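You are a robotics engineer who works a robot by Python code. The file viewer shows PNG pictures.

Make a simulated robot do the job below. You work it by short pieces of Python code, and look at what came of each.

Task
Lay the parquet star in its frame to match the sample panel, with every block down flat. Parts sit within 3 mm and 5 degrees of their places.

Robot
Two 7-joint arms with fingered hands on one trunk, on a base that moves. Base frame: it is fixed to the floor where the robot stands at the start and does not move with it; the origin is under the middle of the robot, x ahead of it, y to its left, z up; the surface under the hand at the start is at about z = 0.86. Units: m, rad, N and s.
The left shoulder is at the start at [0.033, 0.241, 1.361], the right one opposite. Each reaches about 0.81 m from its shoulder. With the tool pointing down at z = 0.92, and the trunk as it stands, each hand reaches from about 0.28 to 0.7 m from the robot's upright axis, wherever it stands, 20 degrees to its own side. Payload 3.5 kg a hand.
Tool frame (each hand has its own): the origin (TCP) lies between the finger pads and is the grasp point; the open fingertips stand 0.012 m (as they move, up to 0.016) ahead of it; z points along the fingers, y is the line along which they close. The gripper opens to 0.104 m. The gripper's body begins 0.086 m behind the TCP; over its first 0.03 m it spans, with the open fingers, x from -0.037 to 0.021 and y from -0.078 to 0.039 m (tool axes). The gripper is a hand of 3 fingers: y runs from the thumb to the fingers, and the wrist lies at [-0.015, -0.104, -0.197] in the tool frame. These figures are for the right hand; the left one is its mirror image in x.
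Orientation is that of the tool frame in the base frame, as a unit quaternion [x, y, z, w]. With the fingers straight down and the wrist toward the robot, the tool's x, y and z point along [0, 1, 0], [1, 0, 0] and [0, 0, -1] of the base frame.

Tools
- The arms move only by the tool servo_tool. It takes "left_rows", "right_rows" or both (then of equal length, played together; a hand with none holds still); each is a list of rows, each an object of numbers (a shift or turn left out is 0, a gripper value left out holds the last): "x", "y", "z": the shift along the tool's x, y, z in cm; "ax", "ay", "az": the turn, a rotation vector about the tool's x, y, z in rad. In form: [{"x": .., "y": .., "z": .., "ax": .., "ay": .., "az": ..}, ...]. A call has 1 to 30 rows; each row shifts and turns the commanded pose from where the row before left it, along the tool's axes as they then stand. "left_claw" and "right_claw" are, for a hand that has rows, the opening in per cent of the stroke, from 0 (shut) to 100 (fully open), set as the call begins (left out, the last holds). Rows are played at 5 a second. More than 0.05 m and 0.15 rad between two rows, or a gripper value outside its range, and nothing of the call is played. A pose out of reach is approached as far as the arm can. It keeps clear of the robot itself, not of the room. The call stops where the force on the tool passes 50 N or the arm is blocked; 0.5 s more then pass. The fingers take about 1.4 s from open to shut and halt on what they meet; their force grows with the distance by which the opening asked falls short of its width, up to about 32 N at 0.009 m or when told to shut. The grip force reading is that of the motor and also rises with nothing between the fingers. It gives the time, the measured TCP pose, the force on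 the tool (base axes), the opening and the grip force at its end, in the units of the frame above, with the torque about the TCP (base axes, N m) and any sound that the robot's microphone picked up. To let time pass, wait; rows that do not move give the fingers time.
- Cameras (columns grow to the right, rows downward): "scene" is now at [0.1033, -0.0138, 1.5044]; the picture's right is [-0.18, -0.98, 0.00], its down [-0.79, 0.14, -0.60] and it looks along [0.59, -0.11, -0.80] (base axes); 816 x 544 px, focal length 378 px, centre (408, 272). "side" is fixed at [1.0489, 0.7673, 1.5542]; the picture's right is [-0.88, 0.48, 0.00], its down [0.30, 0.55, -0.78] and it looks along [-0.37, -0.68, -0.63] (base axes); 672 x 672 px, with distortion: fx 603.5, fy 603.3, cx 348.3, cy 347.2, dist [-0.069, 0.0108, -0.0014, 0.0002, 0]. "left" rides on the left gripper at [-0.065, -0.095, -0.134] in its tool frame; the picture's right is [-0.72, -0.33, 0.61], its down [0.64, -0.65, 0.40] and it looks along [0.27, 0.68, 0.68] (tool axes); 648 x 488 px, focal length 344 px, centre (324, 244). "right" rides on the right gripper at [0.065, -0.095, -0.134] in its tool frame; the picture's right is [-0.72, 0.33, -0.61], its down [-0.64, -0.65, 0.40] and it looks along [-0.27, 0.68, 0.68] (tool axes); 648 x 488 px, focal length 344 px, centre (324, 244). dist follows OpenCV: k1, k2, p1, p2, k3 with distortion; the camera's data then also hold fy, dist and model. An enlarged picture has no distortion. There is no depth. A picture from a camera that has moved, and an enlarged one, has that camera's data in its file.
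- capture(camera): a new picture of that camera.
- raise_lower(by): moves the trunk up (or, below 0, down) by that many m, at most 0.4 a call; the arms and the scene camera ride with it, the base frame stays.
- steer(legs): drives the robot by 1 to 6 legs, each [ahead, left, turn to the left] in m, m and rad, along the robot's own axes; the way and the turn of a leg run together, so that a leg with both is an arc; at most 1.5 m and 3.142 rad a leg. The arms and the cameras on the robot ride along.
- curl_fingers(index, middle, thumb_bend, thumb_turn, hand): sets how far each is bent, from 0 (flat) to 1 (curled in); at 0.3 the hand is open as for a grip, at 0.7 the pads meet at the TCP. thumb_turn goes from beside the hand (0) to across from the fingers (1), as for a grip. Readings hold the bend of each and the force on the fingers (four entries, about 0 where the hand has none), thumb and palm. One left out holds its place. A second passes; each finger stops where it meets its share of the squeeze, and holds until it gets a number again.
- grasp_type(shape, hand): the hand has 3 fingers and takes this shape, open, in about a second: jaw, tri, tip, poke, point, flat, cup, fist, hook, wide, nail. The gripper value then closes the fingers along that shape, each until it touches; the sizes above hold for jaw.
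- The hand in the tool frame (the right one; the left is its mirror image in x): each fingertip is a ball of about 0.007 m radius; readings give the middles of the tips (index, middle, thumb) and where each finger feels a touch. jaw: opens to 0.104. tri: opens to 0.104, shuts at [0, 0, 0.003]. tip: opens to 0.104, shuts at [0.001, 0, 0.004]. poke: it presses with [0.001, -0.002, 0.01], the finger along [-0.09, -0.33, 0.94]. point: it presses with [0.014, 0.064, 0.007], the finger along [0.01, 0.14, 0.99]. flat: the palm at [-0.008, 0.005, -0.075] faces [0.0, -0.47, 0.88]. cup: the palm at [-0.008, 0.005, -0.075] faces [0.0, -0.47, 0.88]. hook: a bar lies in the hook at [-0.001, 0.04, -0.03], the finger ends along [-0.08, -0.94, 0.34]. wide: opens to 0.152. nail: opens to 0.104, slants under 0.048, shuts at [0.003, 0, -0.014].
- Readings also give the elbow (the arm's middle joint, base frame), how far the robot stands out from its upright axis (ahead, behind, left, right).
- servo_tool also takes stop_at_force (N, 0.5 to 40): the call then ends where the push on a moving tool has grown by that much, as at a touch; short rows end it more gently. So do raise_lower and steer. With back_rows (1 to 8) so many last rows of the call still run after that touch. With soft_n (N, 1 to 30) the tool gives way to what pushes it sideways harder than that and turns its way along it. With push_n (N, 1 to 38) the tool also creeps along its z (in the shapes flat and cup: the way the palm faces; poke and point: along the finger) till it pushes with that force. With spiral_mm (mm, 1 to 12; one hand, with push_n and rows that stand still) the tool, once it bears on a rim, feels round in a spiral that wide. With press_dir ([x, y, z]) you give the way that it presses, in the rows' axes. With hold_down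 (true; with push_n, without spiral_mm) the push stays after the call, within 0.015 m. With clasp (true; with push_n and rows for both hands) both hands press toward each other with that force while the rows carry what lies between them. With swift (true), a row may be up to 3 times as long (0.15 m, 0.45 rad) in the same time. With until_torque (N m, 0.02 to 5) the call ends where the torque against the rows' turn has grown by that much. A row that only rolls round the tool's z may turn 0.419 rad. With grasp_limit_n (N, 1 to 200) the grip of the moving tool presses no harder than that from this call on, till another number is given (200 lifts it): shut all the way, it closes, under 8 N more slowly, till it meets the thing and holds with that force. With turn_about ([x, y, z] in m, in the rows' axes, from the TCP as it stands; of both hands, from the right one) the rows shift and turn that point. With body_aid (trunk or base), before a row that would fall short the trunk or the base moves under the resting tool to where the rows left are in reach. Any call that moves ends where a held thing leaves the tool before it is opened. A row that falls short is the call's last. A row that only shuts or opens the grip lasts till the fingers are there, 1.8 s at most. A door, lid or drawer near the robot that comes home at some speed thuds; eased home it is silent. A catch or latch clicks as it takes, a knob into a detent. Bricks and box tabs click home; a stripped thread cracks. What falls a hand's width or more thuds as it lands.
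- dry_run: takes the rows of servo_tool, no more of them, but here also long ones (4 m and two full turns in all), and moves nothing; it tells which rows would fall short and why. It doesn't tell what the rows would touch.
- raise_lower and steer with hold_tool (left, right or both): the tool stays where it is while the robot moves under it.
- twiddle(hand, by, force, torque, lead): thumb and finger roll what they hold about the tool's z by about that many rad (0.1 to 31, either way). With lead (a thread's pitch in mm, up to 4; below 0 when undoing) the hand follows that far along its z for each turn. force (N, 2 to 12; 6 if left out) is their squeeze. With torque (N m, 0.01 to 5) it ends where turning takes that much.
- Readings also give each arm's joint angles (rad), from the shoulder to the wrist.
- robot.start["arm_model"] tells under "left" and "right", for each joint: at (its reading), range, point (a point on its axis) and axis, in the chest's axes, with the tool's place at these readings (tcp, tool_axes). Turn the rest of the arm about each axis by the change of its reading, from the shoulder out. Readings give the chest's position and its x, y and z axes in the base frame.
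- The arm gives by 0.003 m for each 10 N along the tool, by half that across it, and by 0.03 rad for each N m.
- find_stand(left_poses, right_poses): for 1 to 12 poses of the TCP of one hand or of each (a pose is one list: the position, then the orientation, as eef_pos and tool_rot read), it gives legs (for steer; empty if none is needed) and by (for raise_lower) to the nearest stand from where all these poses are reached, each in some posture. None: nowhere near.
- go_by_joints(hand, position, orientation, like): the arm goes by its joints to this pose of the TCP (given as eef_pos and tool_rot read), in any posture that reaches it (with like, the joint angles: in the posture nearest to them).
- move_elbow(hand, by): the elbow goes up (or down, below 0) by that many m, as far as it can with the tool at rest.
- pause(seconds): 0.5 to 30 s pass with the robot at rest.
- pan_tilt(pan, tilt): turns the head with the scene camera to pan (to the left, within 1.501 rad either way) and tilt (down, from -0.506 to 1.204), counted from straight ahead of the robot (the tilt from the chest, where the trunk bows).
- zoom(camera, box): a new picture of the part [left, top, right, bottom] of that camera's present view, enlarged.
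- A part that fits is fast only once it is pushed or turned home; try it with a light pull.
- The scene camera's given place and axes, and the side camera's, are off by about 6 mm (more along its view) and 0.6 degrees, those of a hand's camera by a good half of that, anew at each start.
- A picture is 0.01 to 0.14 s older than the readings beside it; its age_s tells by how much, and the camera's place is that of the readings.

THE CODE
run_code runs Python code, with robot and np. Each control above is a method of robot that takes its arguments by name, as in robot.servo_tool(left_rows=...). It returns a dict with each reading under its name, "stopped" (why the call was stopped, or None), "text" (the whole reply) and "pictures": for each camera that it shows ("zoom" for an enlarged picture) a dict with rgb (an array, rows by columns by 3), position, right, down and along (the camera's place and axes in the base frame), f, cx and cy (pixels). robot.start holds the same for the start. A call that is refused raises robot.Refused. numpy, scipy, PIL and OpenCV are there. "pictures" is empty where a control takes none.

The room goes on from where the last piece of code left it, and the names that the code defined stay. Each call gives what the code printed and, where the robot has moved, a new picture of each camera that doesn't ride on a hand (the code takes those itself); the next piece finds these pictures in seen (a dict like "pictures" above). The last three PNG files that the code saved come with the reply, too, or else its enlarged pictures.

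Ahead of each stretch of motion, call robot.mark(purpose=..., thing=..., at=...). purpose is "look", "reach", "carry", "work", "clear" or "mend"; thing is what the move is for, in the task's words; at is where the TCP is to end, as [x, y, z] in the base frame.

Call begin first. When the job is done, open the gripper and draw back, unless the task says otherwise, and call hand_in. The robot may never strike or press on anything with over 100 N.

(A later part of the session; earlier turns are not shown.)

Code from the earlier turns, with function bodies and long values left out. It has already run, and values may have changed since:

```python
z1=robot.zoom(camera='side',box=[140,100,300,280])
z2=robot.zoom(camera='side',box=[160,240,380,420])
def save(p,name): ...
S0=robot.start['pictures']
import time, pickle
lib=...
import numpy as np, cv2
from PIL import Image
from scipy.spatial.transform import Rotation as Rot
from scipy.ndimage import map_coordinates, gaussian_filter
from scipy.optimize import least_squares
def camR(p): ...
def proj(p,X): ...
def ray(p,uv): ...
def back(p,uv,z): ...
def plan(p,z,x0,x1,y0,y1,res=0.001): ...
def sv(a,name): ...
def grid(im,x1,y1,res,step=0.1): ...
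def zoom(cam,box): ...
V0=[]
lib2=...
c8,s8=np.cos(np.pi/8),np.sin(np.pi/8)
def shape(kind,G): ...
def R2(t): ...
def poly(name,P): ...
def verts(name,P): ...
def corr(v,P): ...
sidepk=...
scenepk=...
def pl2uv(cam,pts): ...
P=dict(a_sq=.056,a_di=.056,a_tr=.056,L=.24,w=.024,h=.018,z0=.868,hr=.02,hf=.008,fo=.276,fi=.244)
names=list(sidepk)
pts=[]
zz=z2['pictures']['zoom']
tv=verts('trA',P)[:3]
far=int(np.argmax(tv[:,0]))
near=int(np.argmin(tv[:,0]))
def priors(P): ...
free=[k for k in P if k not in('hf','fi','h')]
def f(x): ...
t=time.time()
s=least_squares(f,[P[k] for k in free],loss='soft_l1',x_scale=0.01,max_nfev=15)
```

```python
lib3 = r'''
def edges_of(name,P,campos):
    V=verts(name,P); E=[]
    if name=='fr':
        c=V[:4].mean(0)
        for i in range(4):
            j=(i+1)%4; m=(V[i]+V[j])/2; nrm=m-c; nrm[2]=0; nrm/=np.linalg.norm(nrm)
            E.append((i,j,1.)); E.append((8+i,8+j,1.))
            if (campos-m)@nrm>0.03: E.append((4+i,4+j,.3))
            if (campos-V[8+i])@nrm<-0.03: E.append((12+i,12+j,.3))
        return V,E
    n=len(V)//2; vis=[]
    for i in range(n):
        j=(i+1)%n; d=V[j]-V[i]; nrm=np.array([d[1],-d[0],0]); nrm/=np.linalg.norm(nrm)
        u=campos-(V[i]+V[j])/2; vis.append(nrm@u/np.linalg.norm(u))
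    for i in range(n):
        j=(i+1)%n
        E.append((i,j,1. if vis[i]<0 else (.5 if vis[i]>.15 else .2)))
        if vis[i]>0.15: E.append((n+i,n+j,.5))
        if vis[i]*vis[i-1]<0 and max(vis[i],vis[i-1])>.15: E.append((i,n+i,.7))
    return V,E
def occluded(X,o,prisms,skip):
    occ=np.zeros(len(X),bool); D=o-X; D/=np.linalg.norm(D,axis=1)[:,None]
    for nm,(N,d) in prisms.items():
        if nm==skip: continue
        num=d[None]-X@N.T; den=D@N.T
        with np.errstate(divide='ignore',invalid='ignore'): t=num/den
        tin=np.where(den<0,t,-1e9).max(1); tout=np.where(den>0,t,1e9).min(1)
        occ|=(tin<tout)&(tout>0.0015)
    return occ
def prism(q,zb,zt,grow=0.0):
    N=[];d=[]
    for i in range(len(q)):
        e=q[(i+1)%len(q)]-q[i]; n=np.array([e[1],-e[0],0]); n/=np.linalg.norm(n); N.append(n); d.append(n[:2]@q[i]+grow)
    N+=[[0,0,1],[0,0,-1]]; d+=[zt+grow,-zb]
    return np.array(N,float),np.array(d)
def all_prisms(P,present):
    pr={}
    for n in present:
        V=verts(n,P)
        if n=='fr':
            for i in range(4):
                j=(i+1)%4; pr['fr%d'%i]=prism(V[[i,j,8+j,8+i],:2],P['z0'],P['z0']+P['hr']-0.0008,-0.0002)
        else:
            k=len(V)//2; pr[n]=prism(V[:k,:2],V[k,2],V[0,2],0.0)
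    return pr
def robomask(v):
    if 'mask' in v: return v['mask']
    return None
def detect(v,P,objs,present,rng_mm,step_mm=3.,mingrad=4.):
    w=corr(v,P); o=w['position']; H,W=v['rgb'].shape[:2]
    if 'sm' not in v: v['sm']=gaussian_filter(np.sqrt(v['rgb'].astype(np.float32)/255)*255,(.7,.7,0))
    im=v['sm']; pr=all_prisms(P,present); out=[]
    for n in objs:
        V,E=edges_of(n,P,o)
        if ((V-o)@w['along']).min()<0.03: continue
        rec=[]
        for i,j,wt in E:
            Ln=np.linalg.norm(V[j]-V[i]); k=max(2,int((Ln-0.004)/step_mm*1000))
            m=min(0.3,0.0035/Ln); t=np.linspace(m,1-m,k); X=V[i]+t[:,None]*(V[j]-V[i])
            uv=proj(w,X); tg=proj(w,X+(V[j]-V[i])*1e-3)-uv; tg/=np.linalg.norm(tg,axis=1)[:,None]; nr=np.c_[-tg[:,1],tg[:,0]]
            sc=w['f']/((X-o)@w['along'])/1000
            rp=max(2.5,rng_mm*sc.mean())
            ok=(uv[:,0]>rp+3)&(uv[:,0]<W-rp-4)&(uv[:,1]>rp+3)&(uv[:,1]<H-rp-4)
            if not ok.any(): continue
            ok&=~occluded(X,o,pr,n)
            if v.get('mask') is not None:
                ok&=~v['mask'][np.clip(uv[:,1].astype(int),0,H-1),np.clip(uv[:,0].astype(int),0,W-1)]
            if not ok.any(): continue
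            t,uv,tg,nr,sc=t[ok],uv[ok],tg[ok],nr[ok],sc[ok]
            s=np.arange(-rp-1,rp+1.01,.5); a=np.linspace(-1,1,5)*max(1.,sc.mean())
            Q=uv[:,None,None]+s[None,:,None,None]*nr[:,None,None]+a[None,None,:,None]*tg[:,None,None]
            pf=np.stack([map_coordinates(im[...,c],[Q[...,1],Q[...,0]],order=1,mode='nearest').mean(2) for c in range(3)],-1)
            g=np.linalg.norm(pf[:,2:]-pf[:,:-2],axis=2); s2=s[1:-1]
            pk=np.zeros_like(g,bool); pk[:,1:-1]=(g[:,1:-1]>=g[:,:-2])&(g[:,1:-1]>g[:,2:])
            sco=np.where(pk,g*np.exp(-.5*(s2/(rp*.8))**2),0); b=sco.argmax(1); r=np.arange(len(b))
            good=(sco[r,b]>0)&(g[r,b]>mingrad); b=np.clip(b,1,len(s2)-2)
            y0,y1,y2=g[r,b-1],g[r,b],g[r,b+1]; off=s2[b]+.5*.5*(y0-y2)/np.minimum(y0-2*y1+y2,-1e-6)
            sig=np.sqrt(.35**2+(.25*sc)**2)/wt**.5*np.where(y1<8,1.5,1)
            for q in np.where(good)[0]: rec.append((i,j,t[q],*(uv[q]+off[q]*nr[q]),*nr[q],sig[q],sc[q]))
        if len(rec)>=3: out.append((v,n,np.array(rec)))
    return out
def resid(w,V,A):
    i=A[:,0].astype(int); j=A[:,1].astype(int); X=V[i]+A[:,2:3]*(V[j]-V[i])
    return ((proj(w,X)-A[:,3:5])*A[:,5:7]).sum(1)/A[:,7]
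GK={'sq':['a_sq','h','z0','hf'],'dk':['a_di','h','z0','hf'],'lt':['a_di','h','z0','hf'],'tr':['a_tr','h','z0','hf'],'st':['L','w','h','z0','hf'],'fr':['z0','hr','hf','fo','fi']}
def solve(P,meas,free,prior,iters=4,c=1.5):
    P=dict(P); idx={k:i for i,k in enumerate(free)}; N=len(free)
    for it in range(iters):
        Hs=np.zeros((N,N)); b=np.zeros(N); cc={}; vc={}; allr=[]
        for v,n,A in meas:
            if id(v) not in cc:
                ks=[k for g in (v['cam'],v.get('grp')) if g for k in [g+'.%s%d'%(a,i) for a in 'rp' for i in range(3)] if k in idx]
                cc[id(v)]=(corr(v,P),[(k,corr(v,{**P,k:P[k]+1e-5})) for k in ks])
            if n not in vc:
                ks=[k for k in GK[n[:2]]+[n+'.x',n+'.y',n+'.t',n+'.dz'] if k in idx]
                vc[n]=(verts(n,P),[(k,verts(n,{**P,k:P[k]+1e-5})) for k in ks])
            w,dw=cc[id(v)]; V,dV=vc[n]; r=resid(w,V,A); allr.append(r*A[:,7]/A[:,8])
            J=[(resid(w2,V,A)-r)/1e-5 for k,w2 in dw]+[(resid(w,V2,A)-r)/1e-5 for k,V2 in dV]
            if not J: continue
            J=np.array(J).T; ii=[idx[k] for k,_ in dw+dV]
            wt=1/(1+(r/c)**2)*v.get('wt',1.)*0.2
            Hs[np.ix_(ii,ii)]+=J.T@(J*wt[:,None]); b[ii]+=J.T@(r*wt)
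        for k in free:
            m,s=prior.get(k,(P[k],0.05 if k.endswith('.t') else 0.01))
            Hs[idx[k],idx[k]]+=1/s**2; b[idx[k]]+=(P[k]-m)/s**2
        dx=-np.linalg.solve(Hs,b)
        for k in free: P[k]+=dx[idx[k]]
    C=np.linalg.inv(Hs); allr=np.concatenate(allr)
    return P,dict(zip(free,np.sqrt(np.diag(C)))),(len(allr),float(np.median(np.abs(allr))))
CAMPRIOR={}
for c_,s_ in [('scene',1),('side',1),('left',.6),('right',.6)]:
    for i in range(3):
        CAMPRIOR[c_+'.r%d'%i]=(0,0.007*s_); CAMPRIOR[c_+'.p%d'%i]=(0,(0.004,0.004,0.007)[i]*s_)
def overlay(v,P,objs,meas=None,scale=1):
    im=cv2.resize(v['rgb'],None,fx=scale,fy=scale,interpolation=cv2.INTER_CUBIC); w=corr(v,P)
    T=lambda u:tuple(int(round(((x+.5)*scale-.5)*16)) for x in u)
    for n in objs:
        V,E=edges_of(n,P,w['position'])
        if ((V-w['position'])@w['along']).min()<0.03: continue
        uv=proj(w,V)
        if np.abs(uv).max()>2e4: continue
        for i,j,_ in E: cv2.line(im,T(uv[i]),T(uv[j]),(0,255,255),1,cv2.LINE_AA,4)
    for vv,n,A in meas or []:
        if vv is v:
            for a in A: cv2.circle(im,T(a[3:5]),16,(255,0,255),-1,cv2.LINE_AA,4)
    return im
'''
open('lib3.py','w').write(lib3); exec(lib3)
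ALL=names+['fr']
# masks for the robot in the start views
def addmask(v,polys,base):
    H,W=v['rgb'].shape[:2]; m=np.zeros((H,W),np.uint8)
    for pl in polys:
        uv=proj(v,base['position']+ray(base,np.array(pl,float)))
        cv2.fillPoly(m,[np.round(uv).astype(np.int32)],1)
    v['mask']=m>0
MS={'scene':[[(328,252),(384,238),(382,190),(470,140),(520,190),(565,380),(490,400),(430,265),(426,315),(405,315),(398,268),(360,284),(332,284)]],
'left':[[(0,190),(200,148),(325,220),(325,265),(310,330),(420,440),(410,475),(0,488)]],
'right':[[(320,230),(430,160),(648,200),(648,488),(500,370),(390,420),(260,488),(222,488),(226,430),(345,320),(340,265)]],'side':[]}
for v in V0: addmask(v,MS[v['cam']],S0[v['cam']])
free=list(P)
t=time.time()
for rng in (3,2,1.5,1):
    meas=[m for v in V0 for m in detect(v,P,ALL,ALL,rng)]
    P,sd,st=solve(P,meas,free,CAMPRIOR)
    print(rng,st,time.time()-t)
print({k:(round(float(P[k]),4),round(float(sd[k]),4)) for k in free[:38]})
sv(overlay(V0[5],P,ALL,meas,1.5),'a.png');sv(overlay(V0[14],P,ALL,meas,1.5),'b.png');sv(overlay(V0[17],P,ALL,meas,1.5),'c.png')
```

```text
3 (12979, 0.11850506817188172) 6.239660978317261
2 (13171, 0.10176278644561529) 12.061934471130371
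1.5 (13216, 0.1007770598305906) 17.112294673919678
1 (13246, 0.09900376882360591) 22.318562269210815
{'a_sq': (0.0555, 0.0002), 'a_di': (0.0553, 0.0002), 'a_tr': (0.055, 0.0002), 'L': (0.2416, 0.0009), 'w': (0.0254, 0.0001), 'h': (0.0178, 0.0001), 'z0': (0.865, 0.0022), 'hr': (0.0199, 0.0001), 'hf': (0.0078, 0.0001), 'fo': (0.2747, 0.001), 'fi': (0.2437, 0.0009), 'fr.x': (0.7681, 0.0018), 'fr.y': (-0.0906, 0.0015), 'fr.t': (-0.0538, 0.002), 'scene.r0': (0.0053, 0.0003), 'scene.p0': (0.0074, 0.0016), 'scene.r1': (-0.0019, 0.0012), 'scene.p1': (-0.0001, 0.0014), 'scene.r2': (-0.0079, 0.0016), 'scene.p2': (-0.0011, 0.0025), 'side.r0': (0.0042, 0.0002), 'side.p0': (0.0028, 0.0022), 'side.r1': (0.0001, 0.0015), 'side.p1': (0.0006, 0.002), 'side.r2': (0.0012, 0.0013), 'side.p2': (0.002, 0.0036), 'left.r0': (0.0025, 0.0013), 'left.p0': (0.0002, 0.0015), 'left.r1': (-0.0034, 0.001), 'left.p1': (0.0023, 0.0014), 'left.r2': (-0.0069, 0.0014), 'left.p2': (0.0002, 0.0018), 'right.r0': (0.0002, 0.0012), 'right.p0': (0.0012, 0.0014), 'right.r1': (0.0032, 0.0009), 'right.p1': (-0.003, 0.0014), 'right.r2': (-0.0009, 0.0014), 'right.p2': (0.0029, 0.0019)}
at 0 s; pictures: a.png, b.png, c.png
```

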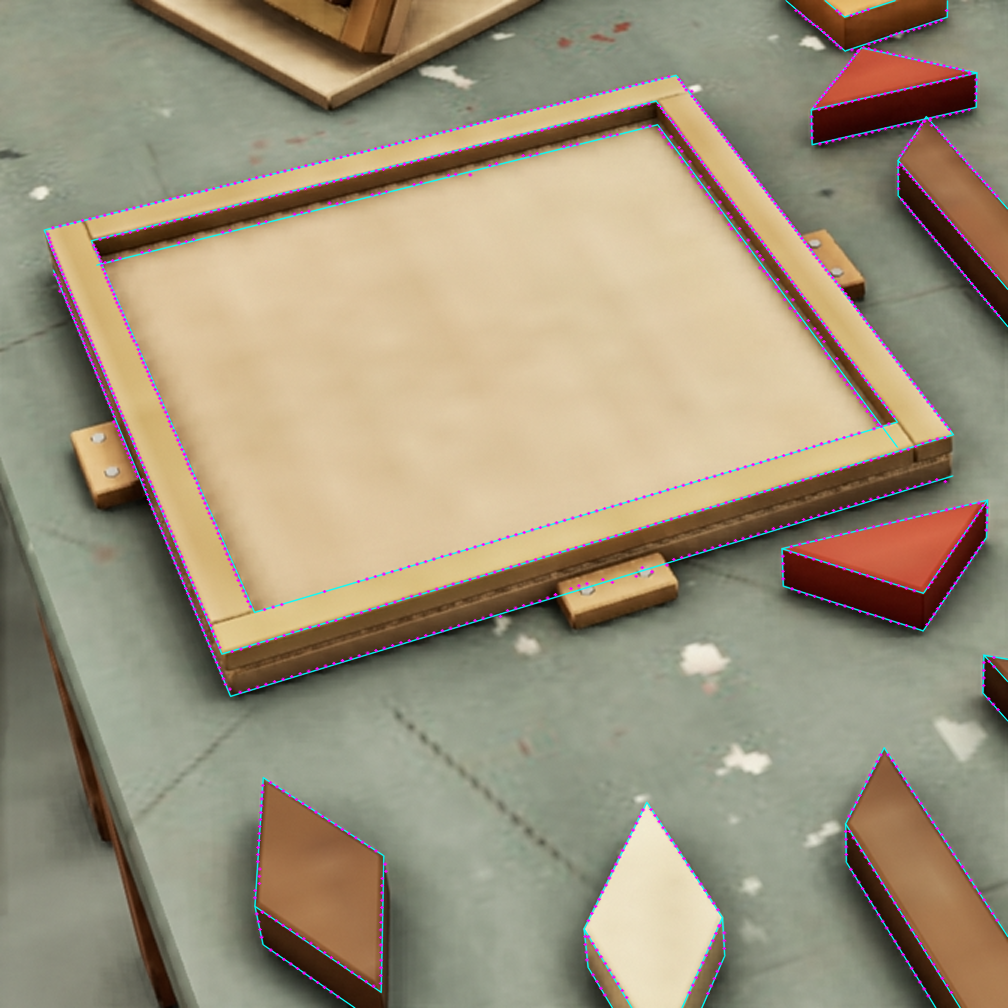

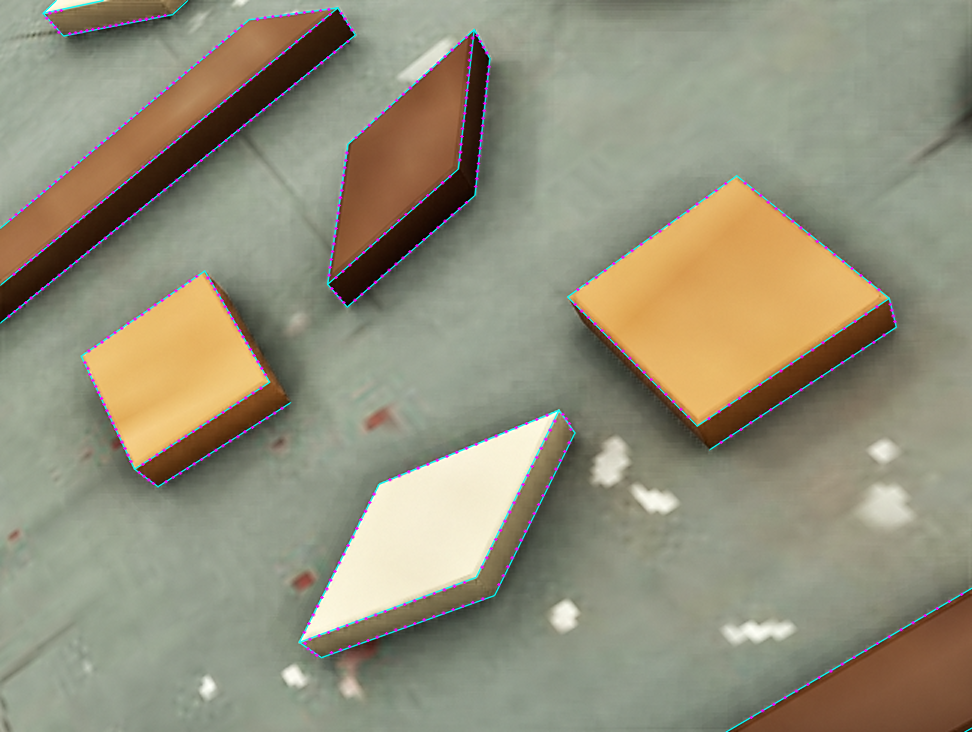

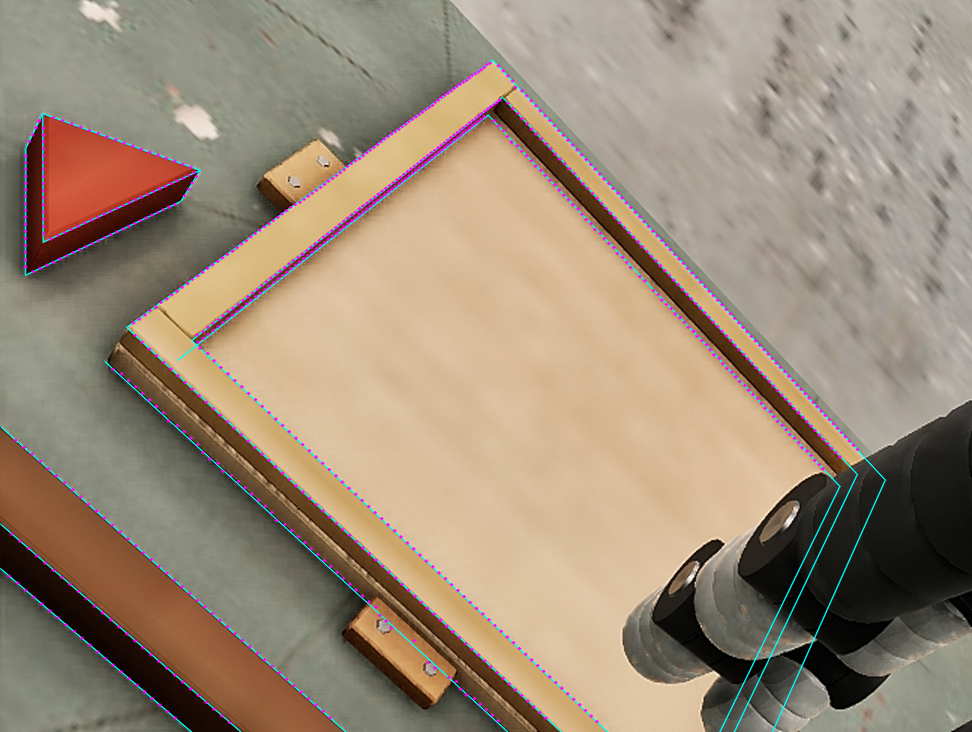

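```python
pickle.dump(P,open('P0.pkl','wb'))
for n in ALL: print(n,round(P[n+'.x'],4),round(P[n+'.y'],4),round(np.degrees(P[n+'.t']),1))
def Rtool(yaw,tilt=0.):
    # yaw: direction of tool y (thumb -> fingers) in the base frame
    R0=np.array([[0,1,0],[1,0,0],[0,0,-1.]]).T
    return Rot.from_rotvec([0,0,yaw]).as_matrix()@R0@Rot.from_rotvec([tilt,0,0]).as_matrix()
def pose(p,yaw,tilt=0): return [float(x) for x in p]+[float(x) for x in Rot.from_matrix(Rtool(yaw,tilt)).as_quat()]
for p,yaw in [((.88,-.09,.89),0),((.77,-.09,.89),0),((.77,-.09,.89),np.pi/2),((.77,-.09,.89),-np.pi/2),((.66,-.09,.89),0)]:
    r=robot.find_stand(right_poses=[pose(p,yaw)]); print(p,yaw,r['text'])
w=corr(S0['scene'],P)
print('front edge',back(w,np.array([[47,428],[400,378],[725,341.]]),P['z0']))
print('leg foot',back(w,np.array([[245,478],[268,476.]]),0.))
for z in (.15,.2,.25,.3): print('shelf',z,back(w,np.array([[246,460],[500,424.]]),z))
a=zoom('side',[470,180,672,440]); b=zoom('scene',[100,344,400,544])
```

```text
sqA 0.8211 0.4204 -98.1
dkA 0.9175 0.1501 -88.7
ltA 0.8335 0.2152 -112.2
stA 0.7551 0.3024 -93.1
sqB 0.6575 0.3117 -97.5
dkB 0.664 0.2061 -64.9
trA 0.6849 0.0973 -8.5
ltB 0.5507 0.2796 -84.5
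sqC 0.5542 0.1775 -92.5
stB 0.5609 -0.0226 -93.0
stC 0.4492 0.2974 87.4
dkC 0.4448 0.0937 -163.9
ltC 0.4601 -0.0648 -26.2
trB 0.5429 -0.1796 174.2
sqD 0.5089 -0.2618 -176.0
trC 0.5018 -0.3512 -86.9
stD 0.4264 -0.2498 89.0
ltD 0.4715 -0.5273 -99.2
dkD 0.3956 -0.5148 -78.7
trD 0.3824 -0.5988 179.0
fr 0.7681 -0.0906 -3.1
(0.88, -0.09, 0.89) 0 legs: [[0.075, 0.0, 0.0], [0.0, 0.0, 1.047]]
by: -0.2
(0.77, -0.09, 0.89) 0 legs: [[0.075, 0.075, 0.0], [0.0, 0.0, 0.262]]
by: -0.2
(0.77, -0.09, 0.89) 1.5707963267948966 legs: [[0.075, -0.075, 0.0], [0.0, 0.0, 1.047]]
by: -0.3
(0.77, -0.09, 0.89) -1.5707963267948966 legs: [[0.075, 0.075, 0.0], [0.0, 0.0, 0.524]]
by: -0.3
(0.66, -0.09, 0.89) 0 legs: []
by: -0.3
front edge [[ 0.36721641  0.52492031  0.86496379]
 [ 0.34257799 -0.05103198  0.86496379]
 [ 0.29969925 -0.65423751  0.86496379]]
leg foot [[0.41231275 0.50978169 0.        ]
 [0.40360959 0.43001872 0.        ]]
shelf 0.15 [[ 0.43433981  0.45713235  0.15      ]
 [ 0.3875525  -0.39377623  0.15      ]]
shelf 0.2 [[ 0.42205918  0.43949555  0.2       ]
 [ 0.37699791 -0.38002203  0.2       ]]
shelf 0.25 [[ 0.40977855  0.42185875  0.25      ]
 [ 0.36644332 -0.36626782  0.25      ]]
shelf 0.3 [[ 0.39749792  0.40422195  0.3       ]
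 [ 0.35588873 -0.35251362  0.3       ]]
at 0 s; pictures: scene, side, 036_zoom.png, 037_zoom.png
```

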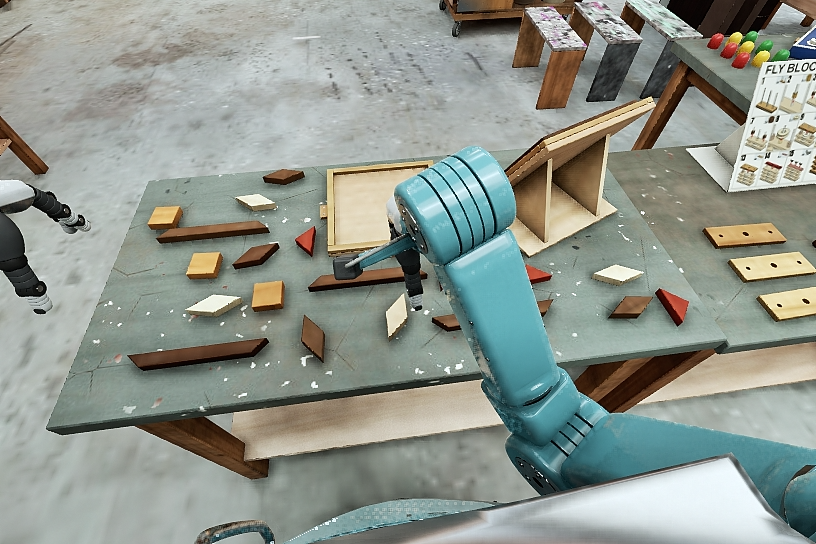

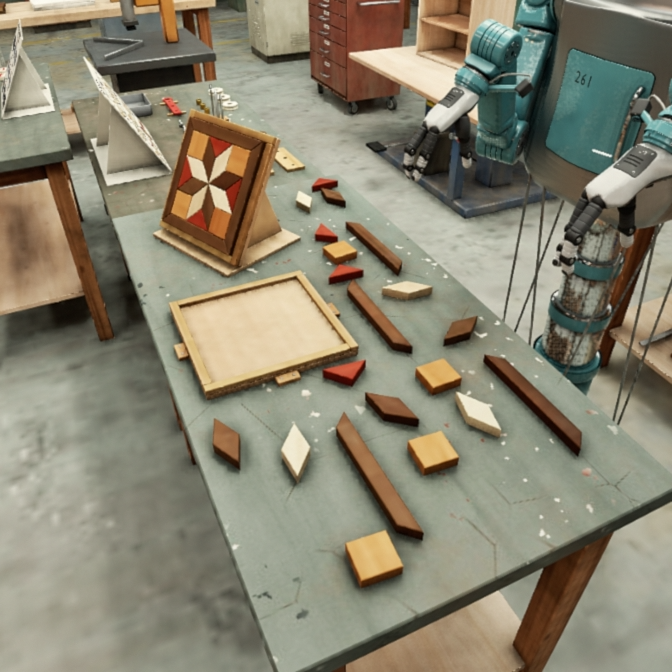

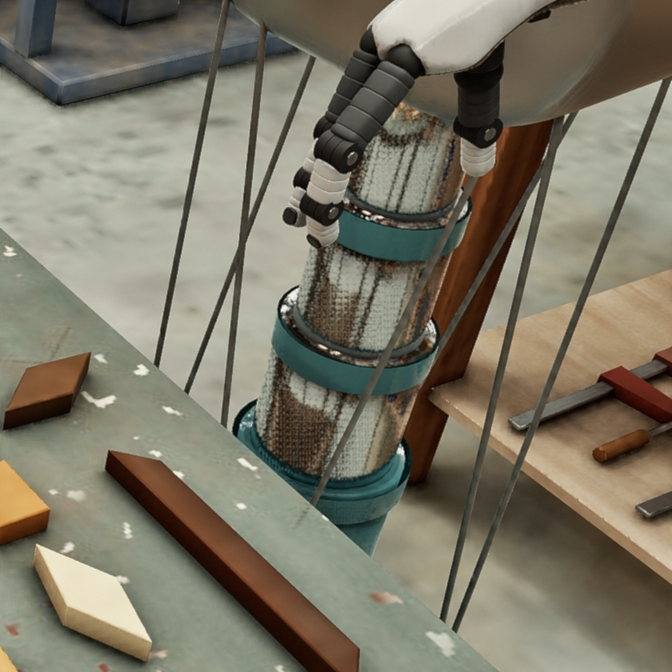

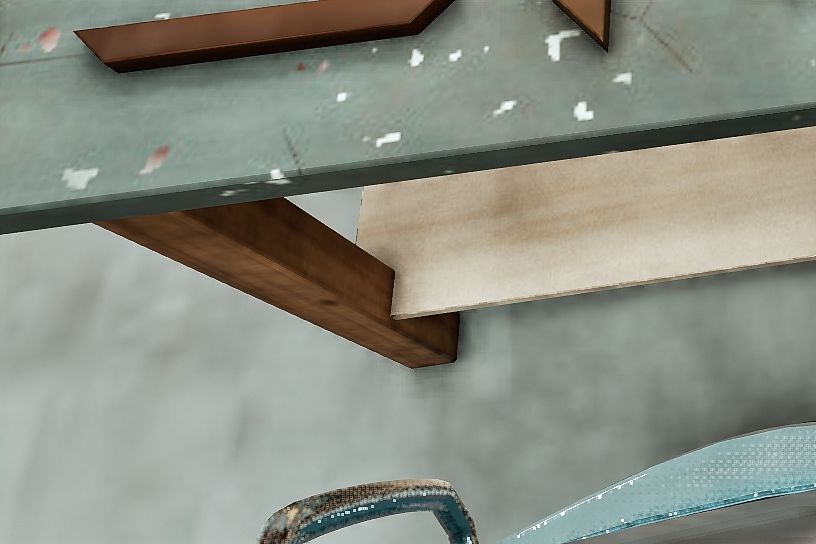

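```python
for x in (.6,.64,.68,.72,.76,.8):
    r=robot.find_stand(right_poses=[pose((x,-.24,.89),0)]); print(x,r['text'].replace('\n',' '))
for x in (.6,.64,.68,.72,.76,.8):
    r=robot.dry_run(right_rows=[dict(y=(x-.4025)*100,x=(-.24+.0765)*100,z=(1.1119-.89)*100)]); print(x,r['text'])
print(r.keys())
```

```text
0.6 legs: [] by: -0.2
0.64 legs: [] by: -0.2
0.68 legs: [] by: -0.3
0.72 legs: [[0.075, 0.0, 0.0]] by: -0.2
0.76 legs: [[0.075, 0.0, 0.0]] by: -0.3
0.8 legs: [[0.075, 0.0, 0.0], [0.0, 0.0, 0.262]] by: -0.3
0.6 every row is in reach
right fingertips at the last pose, as now bent (base frame): [[0.658, -0.234, 0.887], [0.659, -0.251, 0.886], [0.541, -0.24, 0.888]]
0.64 every row is in reach
right fingertips at the last pose, as now bent (base frame): [[0.698, -0.234, 0.887], [0.699, -0.251, 0.886], [0.581, -0.24, 0.888]]
0.68 right hand would fall short: row 1 (row 1: the arm is stretched; short by 0.028 m and 0.0 rad; the last pose is in reach with the trunk moved by -0.15 m; with body_aid the robot looks for a place from which the rows are in reach)
right fingertips at the last pose, as now bent (base frame): [[0.738, -0.234, 0.887], [0.739, -0.251, 0.886], [0.621, -0.24, 0.888]]
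0.72 right hand would fall short: row 1 (row 1: the arm is stretched; short by 0.067 m and 0.0 rad; the last pose is in reach with the trunk moved by -0.2 m; with body_aid the robot looks for a place from which the rows are in reach)
right fingertips at the last pose, as now bent (base frame): [[0.778, -0.234, 0.887], [0.779, -0.251, 0.886], [0.661, -0.24, 0.888]]
0.76 right hand would fall short: row 1 (row 1: the arm is stretched; short by 0.106 m and 0.0 rad; the last pose is in reach with the trunk moved by -0.3 m; with body_aid the robot looks for a place from which the rows are in reach)
right fingertips at the last pose, as now bent (base frame): [[0.818, -0.234, 0.887], [0.819, -0.251, 0.886], [0.701, -0.24, 0.888]]
0.8 right hand would fall short: row 1 (row 1: the arm is stretched; short by 0.145 m and 0.0 rad; the last pose is in reach with the trunk moved by -0.3 m; with body_aid the robot looks for a place from which the rows are in reach)
right fingertips at the last pose, as now bent (base frame): [[0.858, -0.234, 0.887], [0.859, -0.251, 0.886], [0.741, -0.24, 0.888]]
dict_keys(['stopped', 'text', 'right hand would fall short', 'right fingertips at the last pose, as now bent (base frame)', 'pictures'])
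at 0 s; pictures: scene, side
```

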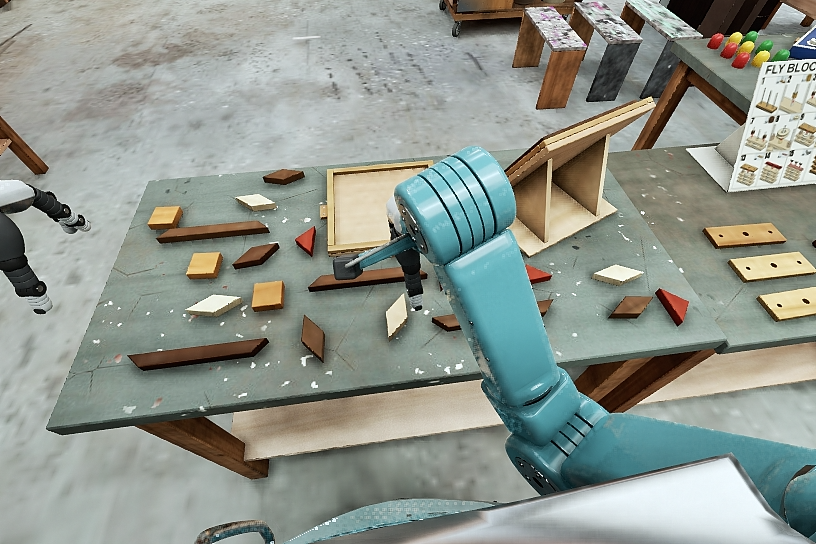

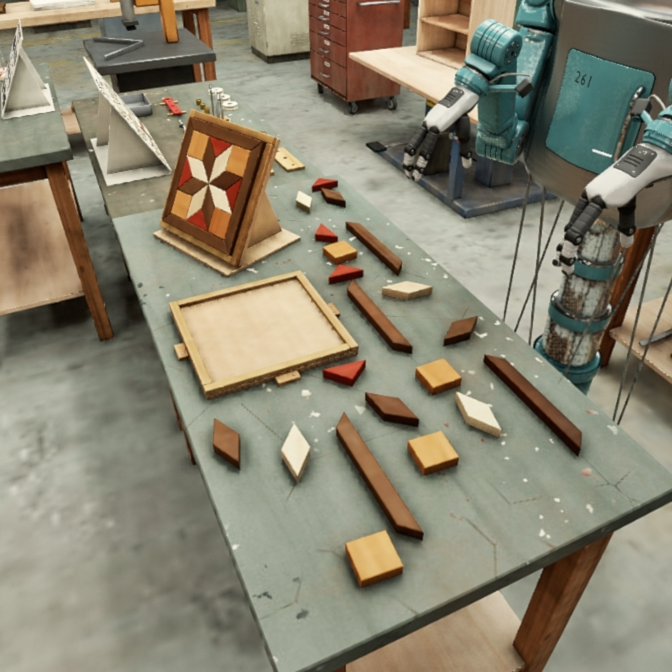

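```python
import re
def dr(x,y,z):
    r=robot.dry_run(right_rows=[dict(y=(x-.4025)*100,x=(y+.0765)*100,z=(1.1119-z)*100)])
    t=r['text'].split('\n')[0]
    m=re.search(r'trunk moved by (-?[\d.]+) m',t)
    return 'ok' if 'every row' in t else (m.group(1) if m and 'base' not in t else t[70:260])
t=time.time()
for z in (.89,1.0):
    for x in (.66,.67,.69,.70,.71,.73,.74,.75,.78,.81,.82,.83,.84,.86,.88,.9):
        print(z,x,dr(x,-.24,z))
print(time.time()-t)
```

```text
0.89 0.66 -0.1
0.89 0.67 -0.15
0.89 0.69 -0.15
0.89 0.7 -0.2
0.89 0.71 -0.2
0.89 0.73 -0.25
0.89 0.74 -0.25
0.89 0.75 -0.3
0.89 0.78 -0.25
0.89 0.81 -0.35
0.89 0.82 -0.35
0.89 0.83 -0.4
0.89 0.84 -0.45
0.89 0.86  by 0.204 m and 0.0 rad; no clear posture reaches the last pose from here; it does with the base 0.1 m ahead and 0.0 to the left and the trunk moved by -0.3; with body_aid the robot looks fo
0.89 0.88  by 0.222 m and 0.0 rad; no clear posture reaches the last pose from here; it does with the base 0.2 m ahead and 0.0 to the left and the trunk moved by -0.15; with body_aid the robot looks f
0.89 0.9  by 0.242 m and 0.0 rad; no clear posture reaches the last pose from here; it does with the base 0.2 m ahead and 0.0 to the left and the trunk moved by -0.3; with body_aid the robot looks fo
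1.0 0.66 ok
1.0 0.67 ok
1.0 0.69 ok
1.0 0.7 -0.15
1.0 0.71 -0.15
1.0 0.73 -0.1
1.0 0.74 -0.15
1.0 0.75 -0.15
1.0 0.78 -0.3
1.0 0.81  by 0.118 m and 0.0 rad; no clear posture reaches the last pose from here; it does with the base 0.1 m ahead and 0.0 to the left and the trunk moved by -0.15; with body_aid the robot looks f
1.0 0.82  by 0.129 m and 0.0 rad; no clear posture reaches the last pose from here; it does with the base 0.1 m ahead and 0.0 to the left and the trunk moved by -0.3; with body_aid the robot looks fo
1.0 0.83  by 0.139 m and 0.0 rad; no clear posture reaches the last pose from here; it does with the base 0.1 m ahead and 0.0 to the left and the trunk moved by -0.3; with body_aid the robot looks fo
1.0 0.84  by 0.15 m and 0.0 rad; no clear posture reaches the last pose from here; it does with the base 0.1 m ahead and 0.0 to the left and the trunk moved by -0.3; with body_aid the robot looks for
1.0 0.86  by 0.17 m and 0.0 rad; no clear posture reaches the last pose from here; it does with the base 0.2 m ahead and 0.0 to the left and the trunk moved by -0.15; with body_aid the robot looks fo
1.0 0.88  by 0.189 m and 0.0 rad; no clear posture reaches the last pose from here; it does with the base 0.2 m ahead and 0.0 to the left and the trunk moved by -0.15; with body_aid the robot looks f
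1.0 0.9  by 0.21 m and 0.0 rad; no clear posture reaches the last pose from here; it does with the base 0.2 m ahead and 0.0 to the left and the trunk moved by -0.15; with body_aid the robot looks fo
12.75567078590393
at 0 s; pictures: scene, side
```

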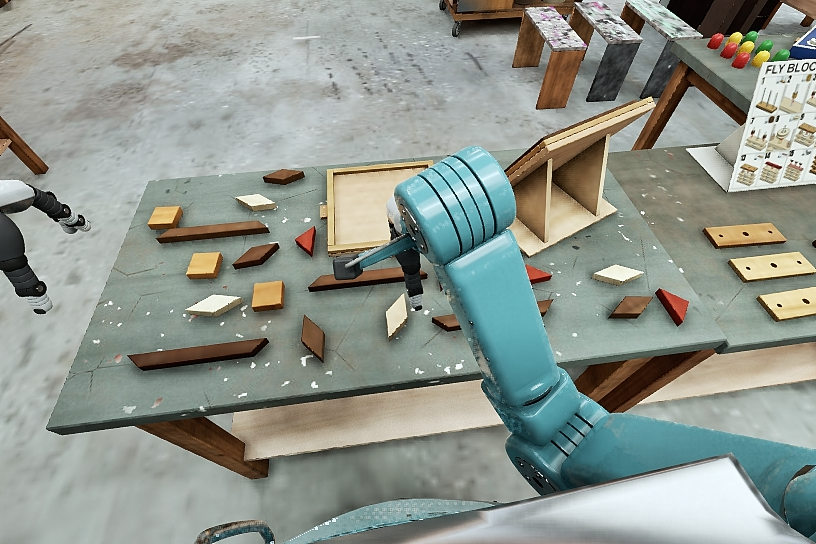

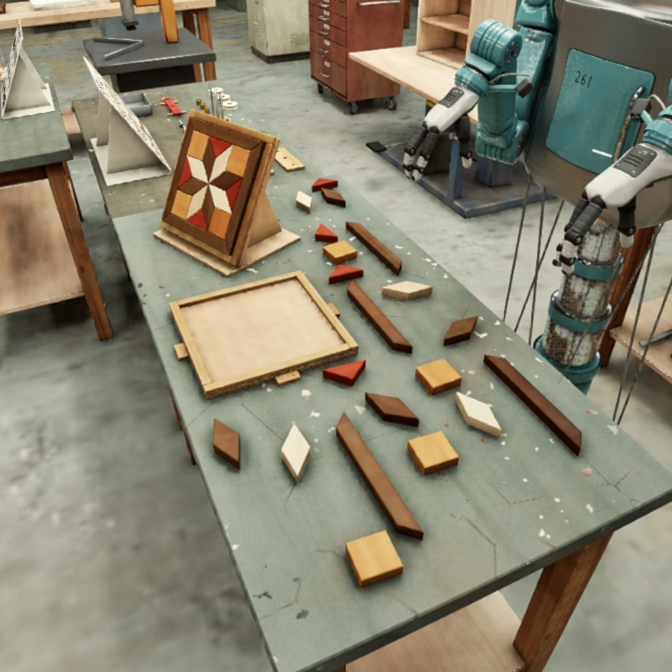

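```python
for p,yaw in [((.84,-.24,.89),0),((.9,-.24,.89),0),((.95,-.24,.89),0),((1.0,-.24,.89),0),((1.1,-.24,.89),0)]:
    r=robot.find_stand(right_poses=[pose(p,yaw)]); print(p,r['text'].replace('\n',' '))
for x in (.7,.75,.8,.85,.9):
    r=robot.find_stand(right_poses=[pose((x,-.24,.89),0)],left_poses=[pose((x,.24,.89),0)]); print('both',x,r['text'].replace('\n',' '))
```

```text
(0.84, -0.24, 0.89) legs: [[0.075, 0.0, 0.0], [0.0, 0.0, 0.524]] by: -0.3
(0.9, -0.24, 0.89) legs: [[0.075, -0.15, 0.0], [0.0, 0.0, 1.047]] by: -0.3
(0.95, -0.24, 0.89) legs: [[0.075, -0.225, 0.0], [0.0, 0.0, 1.047]] by: -0.3
(1.0, -0.24, 0.89) legs: [[1.2, 0.0, 0.0]] by: 0.0
(1.1, -0.24, 0.89) legs: [[1.2, 0.0, 0.0]] by: 0.0
both 0.7 legs: [[0.075, 0.0, 0.0]] by: -0.2
both 0.75 legs: [[0.075, 0.0, 0.0]] by: -0.3
both 0.8 legs: [[0.075, 0.0, 0.0]] by: -0.3
both 0.85 legs: [[1.2, 0.0, 0.0]] by: -0.1
both 0.9 legs: [[1.2, 0.0, 0.0]] by: -0.1
at 0 s; pictures: scene, side
```

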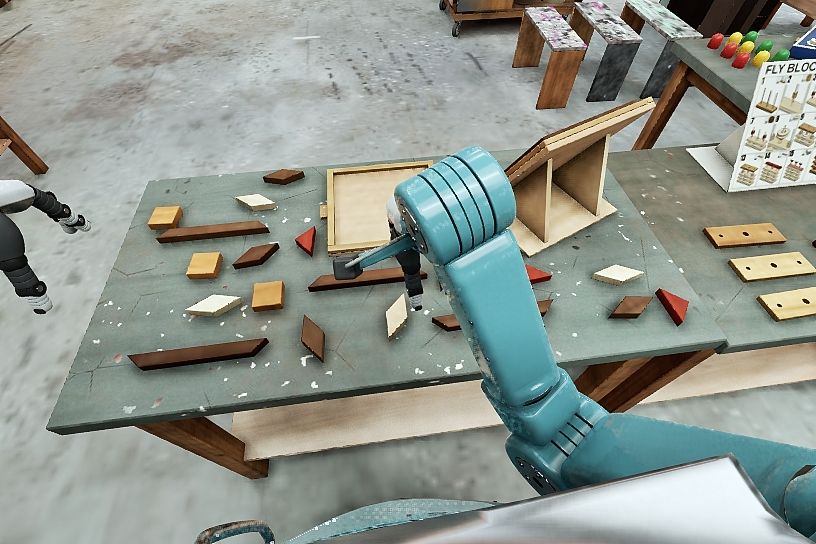

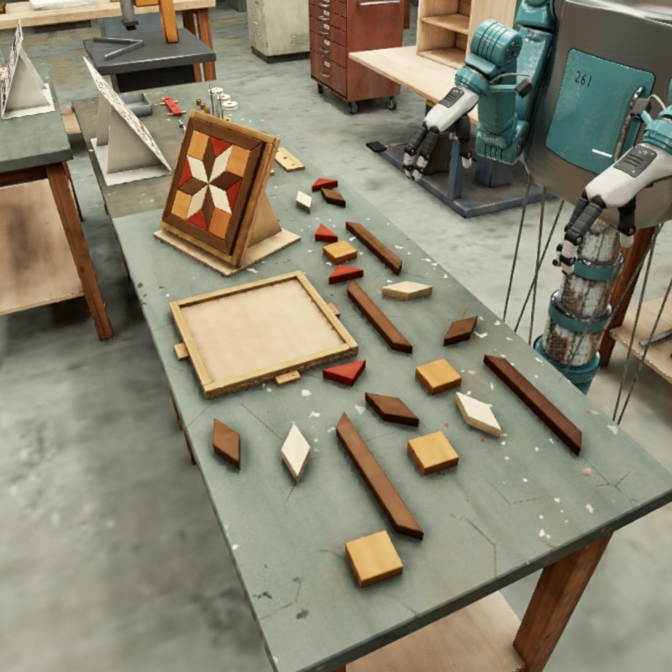

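```python
lib4 = r'''
AM=robot.start['arm_model']
def rodr(a,t):
    K=np.array([[0,-a[2],a[1]],[a[2],0,-a[0]],[-a[1],a[0],0]]); return np.eye(3)+np.sin(t)*K+(1-np.cos(t))*K@K
_AM={h:dict(at=np.array(AM[h]['at']),pt=np.array(AM[h]['point']),ax=np.array(AM[h]['axis'])/np.linalg.norm(AM[h]['axis'],axis=1)[:,None],
   rng=np.array(AM[h]['range']),tcp=np.array(AM[h]['tcp']),R=np.array(AM[h]['tool_axes']).T) for h in('left','right')}
def fk(h,q):
    m=_AM[h]; R=np.eye(3); t=np.zeros(3); pts=[];axs=[]
    for i in range(7):
        pts.append(R@m['pt'][i]+t); axs.append(R@m['ax'][i])
        Ri=rodr(m['ax'][i],q[i]-m['at'][i]); t=t+R@(m['pt'][i]-Ri@m['pt'][i]); R=R@Ri
    return R@m['tcp']+t,R@m['R'],np.array(pts),np.array(axs)
def ik(h,p,Rt,q0,iters=40,margin=.05):
    q=np.array(q0,float); lo,hi=_AM[h]['rng'].T; lo=lo+margin; hi=hi-margin
    for it in range(iters):
        x,R,pts,axs=fk(h,q); e=np.r_[p-x,.25*Rot.from_matrix(Rt@R.T).as_rotvec()]
        if np.linalg.norm(e)<2e-4: break
        J=np.vstack([np.cross(axs,x-pts).T,.25*axs.T]); act=np.ones(7)
        for _ in range(2):
            Ja=J*act; dq=Ja.T@np.linalg.solve(Ja@Ja.T+1e-4*np.eye(6),e)
            bad=((q<=lo+1e-9)&(dq<0))|((q>=hi-1e-9)&(dq>0))
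            if not bad.any(): break
            act[bad]=0
        dq*=min(1,.4/max(1e-9,np.abs(dq).max())); q=np.clip(q+dq,lo,hi)
    return q,np.linalg.norm(e),pts
def Rtool(yaw,tilt=0.):
    R0=np.array([[0,1,0],[1,0,0],[0,0,-1.]]).T
    return Rot.from_rotvec([0,0,yaw]).as_matrix()@R0@Rot.from_rotvec([tilt,0,0]).as_matrix()
def pose(p,yaw,tilt=0): return [float(x) for x in p]+[float(x) for x in Rot.from_matrix(Rtool(yaw,tilt)).as_quat()]
'''
open('lib4.py','w').write(lib4); exec(lib4)
for h in ('left','right'):
    x,R,pts,axs=fk(h,np.zeros(7)); print(h,np.round(x,3),np.round(pts,3),np.round(axs,2))
# panel geometry from two views
ws=corr(S0['side'],P); wc=corr(S0['scene'],P)
def tri(obs):
    A=np.zeros((3,3));b=np.zeros(3)
    for w,uv in obs:
        d=ray(w,np.array(uv,float)); d/=np.linalg.norm(d); M=np.eye(3)-np.outer(d,d); A+=M; b+=M@w['position']
    return np.linalg.solve(A,b)
zp=z1['pictures']['zoom']; zp['cam']='side'; wz=corr(zp,P)
print('base corners',back(wz,np.array([[93,500],[371,650],[636,513.]]),P['z0']+.008))
print('top far', tri([(wz,(230,38)),(wc,(651,98))]))
print('top near',tri([(wz,(558,151)),(wc,(548,142))]))
print('table far edge',back(ws,np.array([[113,218],[272,670.]]),P['z0']))
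sv(np.hstack([zoom('scene',[480,80,690,270])['rgb']]),'a.png')
sv(zoom('side',[490,0,672,230]),'b.png')
```

```text
left [-0.015  0.225 -0.8  ] [[ 0.02   0.174  0.   ]
 [ 0.02   0.24   0.   ]
 [ 0.02   0.241 -0.091]
 [ 0.049  0.241 -0.302]
 [ 0.02   0.241 -0.391]
 [ 0.02   0.241 -0.58 ]
 [ 0.02   0.241 -0.635]] [[ 0. -1.  0.]
 [ 1.  0. -0.]
 [-0. -0.  1.]
 [ 0. -1. -0.]
 [-0. -0.  1.]
 [ 0. -1. -0.]
 [-0. -0.  1.]]
right [-0.015 -0.225 -0.8  ] [[ 0.02  -0.174  0.   ]
 [ 0.02  -0.24   0.   ]
 [ 0.02  -0.241 -0.09 ]
 [ 0.049 -0.241 -0.302]
 [ 0.02  -0.241 -0.391]
 [ 0.02  -0.24  -0.58 ]
 [ 0.02  -0.24  -0.635]] [[ 0. -1.  0.]
 [-1.  0. -0.]
 [-0.  0. -1.]
 [ 0. -1. -0.]
 [ 0.  0. -1.]
 [ 0. -1. -0.]
 [ 0.  0. -1.]]
base corners [[ 0.85127558 -0.54890524  0.87296379]
 [ 0.75592045 -0.29623757  0.87296379]
 [ 0.55449819 -0.36972028  0.87296379]]
top far [ 0.70175102 -0.60869307  1.11958893]
top near [ 0.59901417 -0.35197189  1.11997091]
table far edge [[ 0.91696357 -0.69246985  0.86496379]
 [ 0.98652185  0.48362597  0.86496379]]
at 0 s; pictures: a.png, b.png
```

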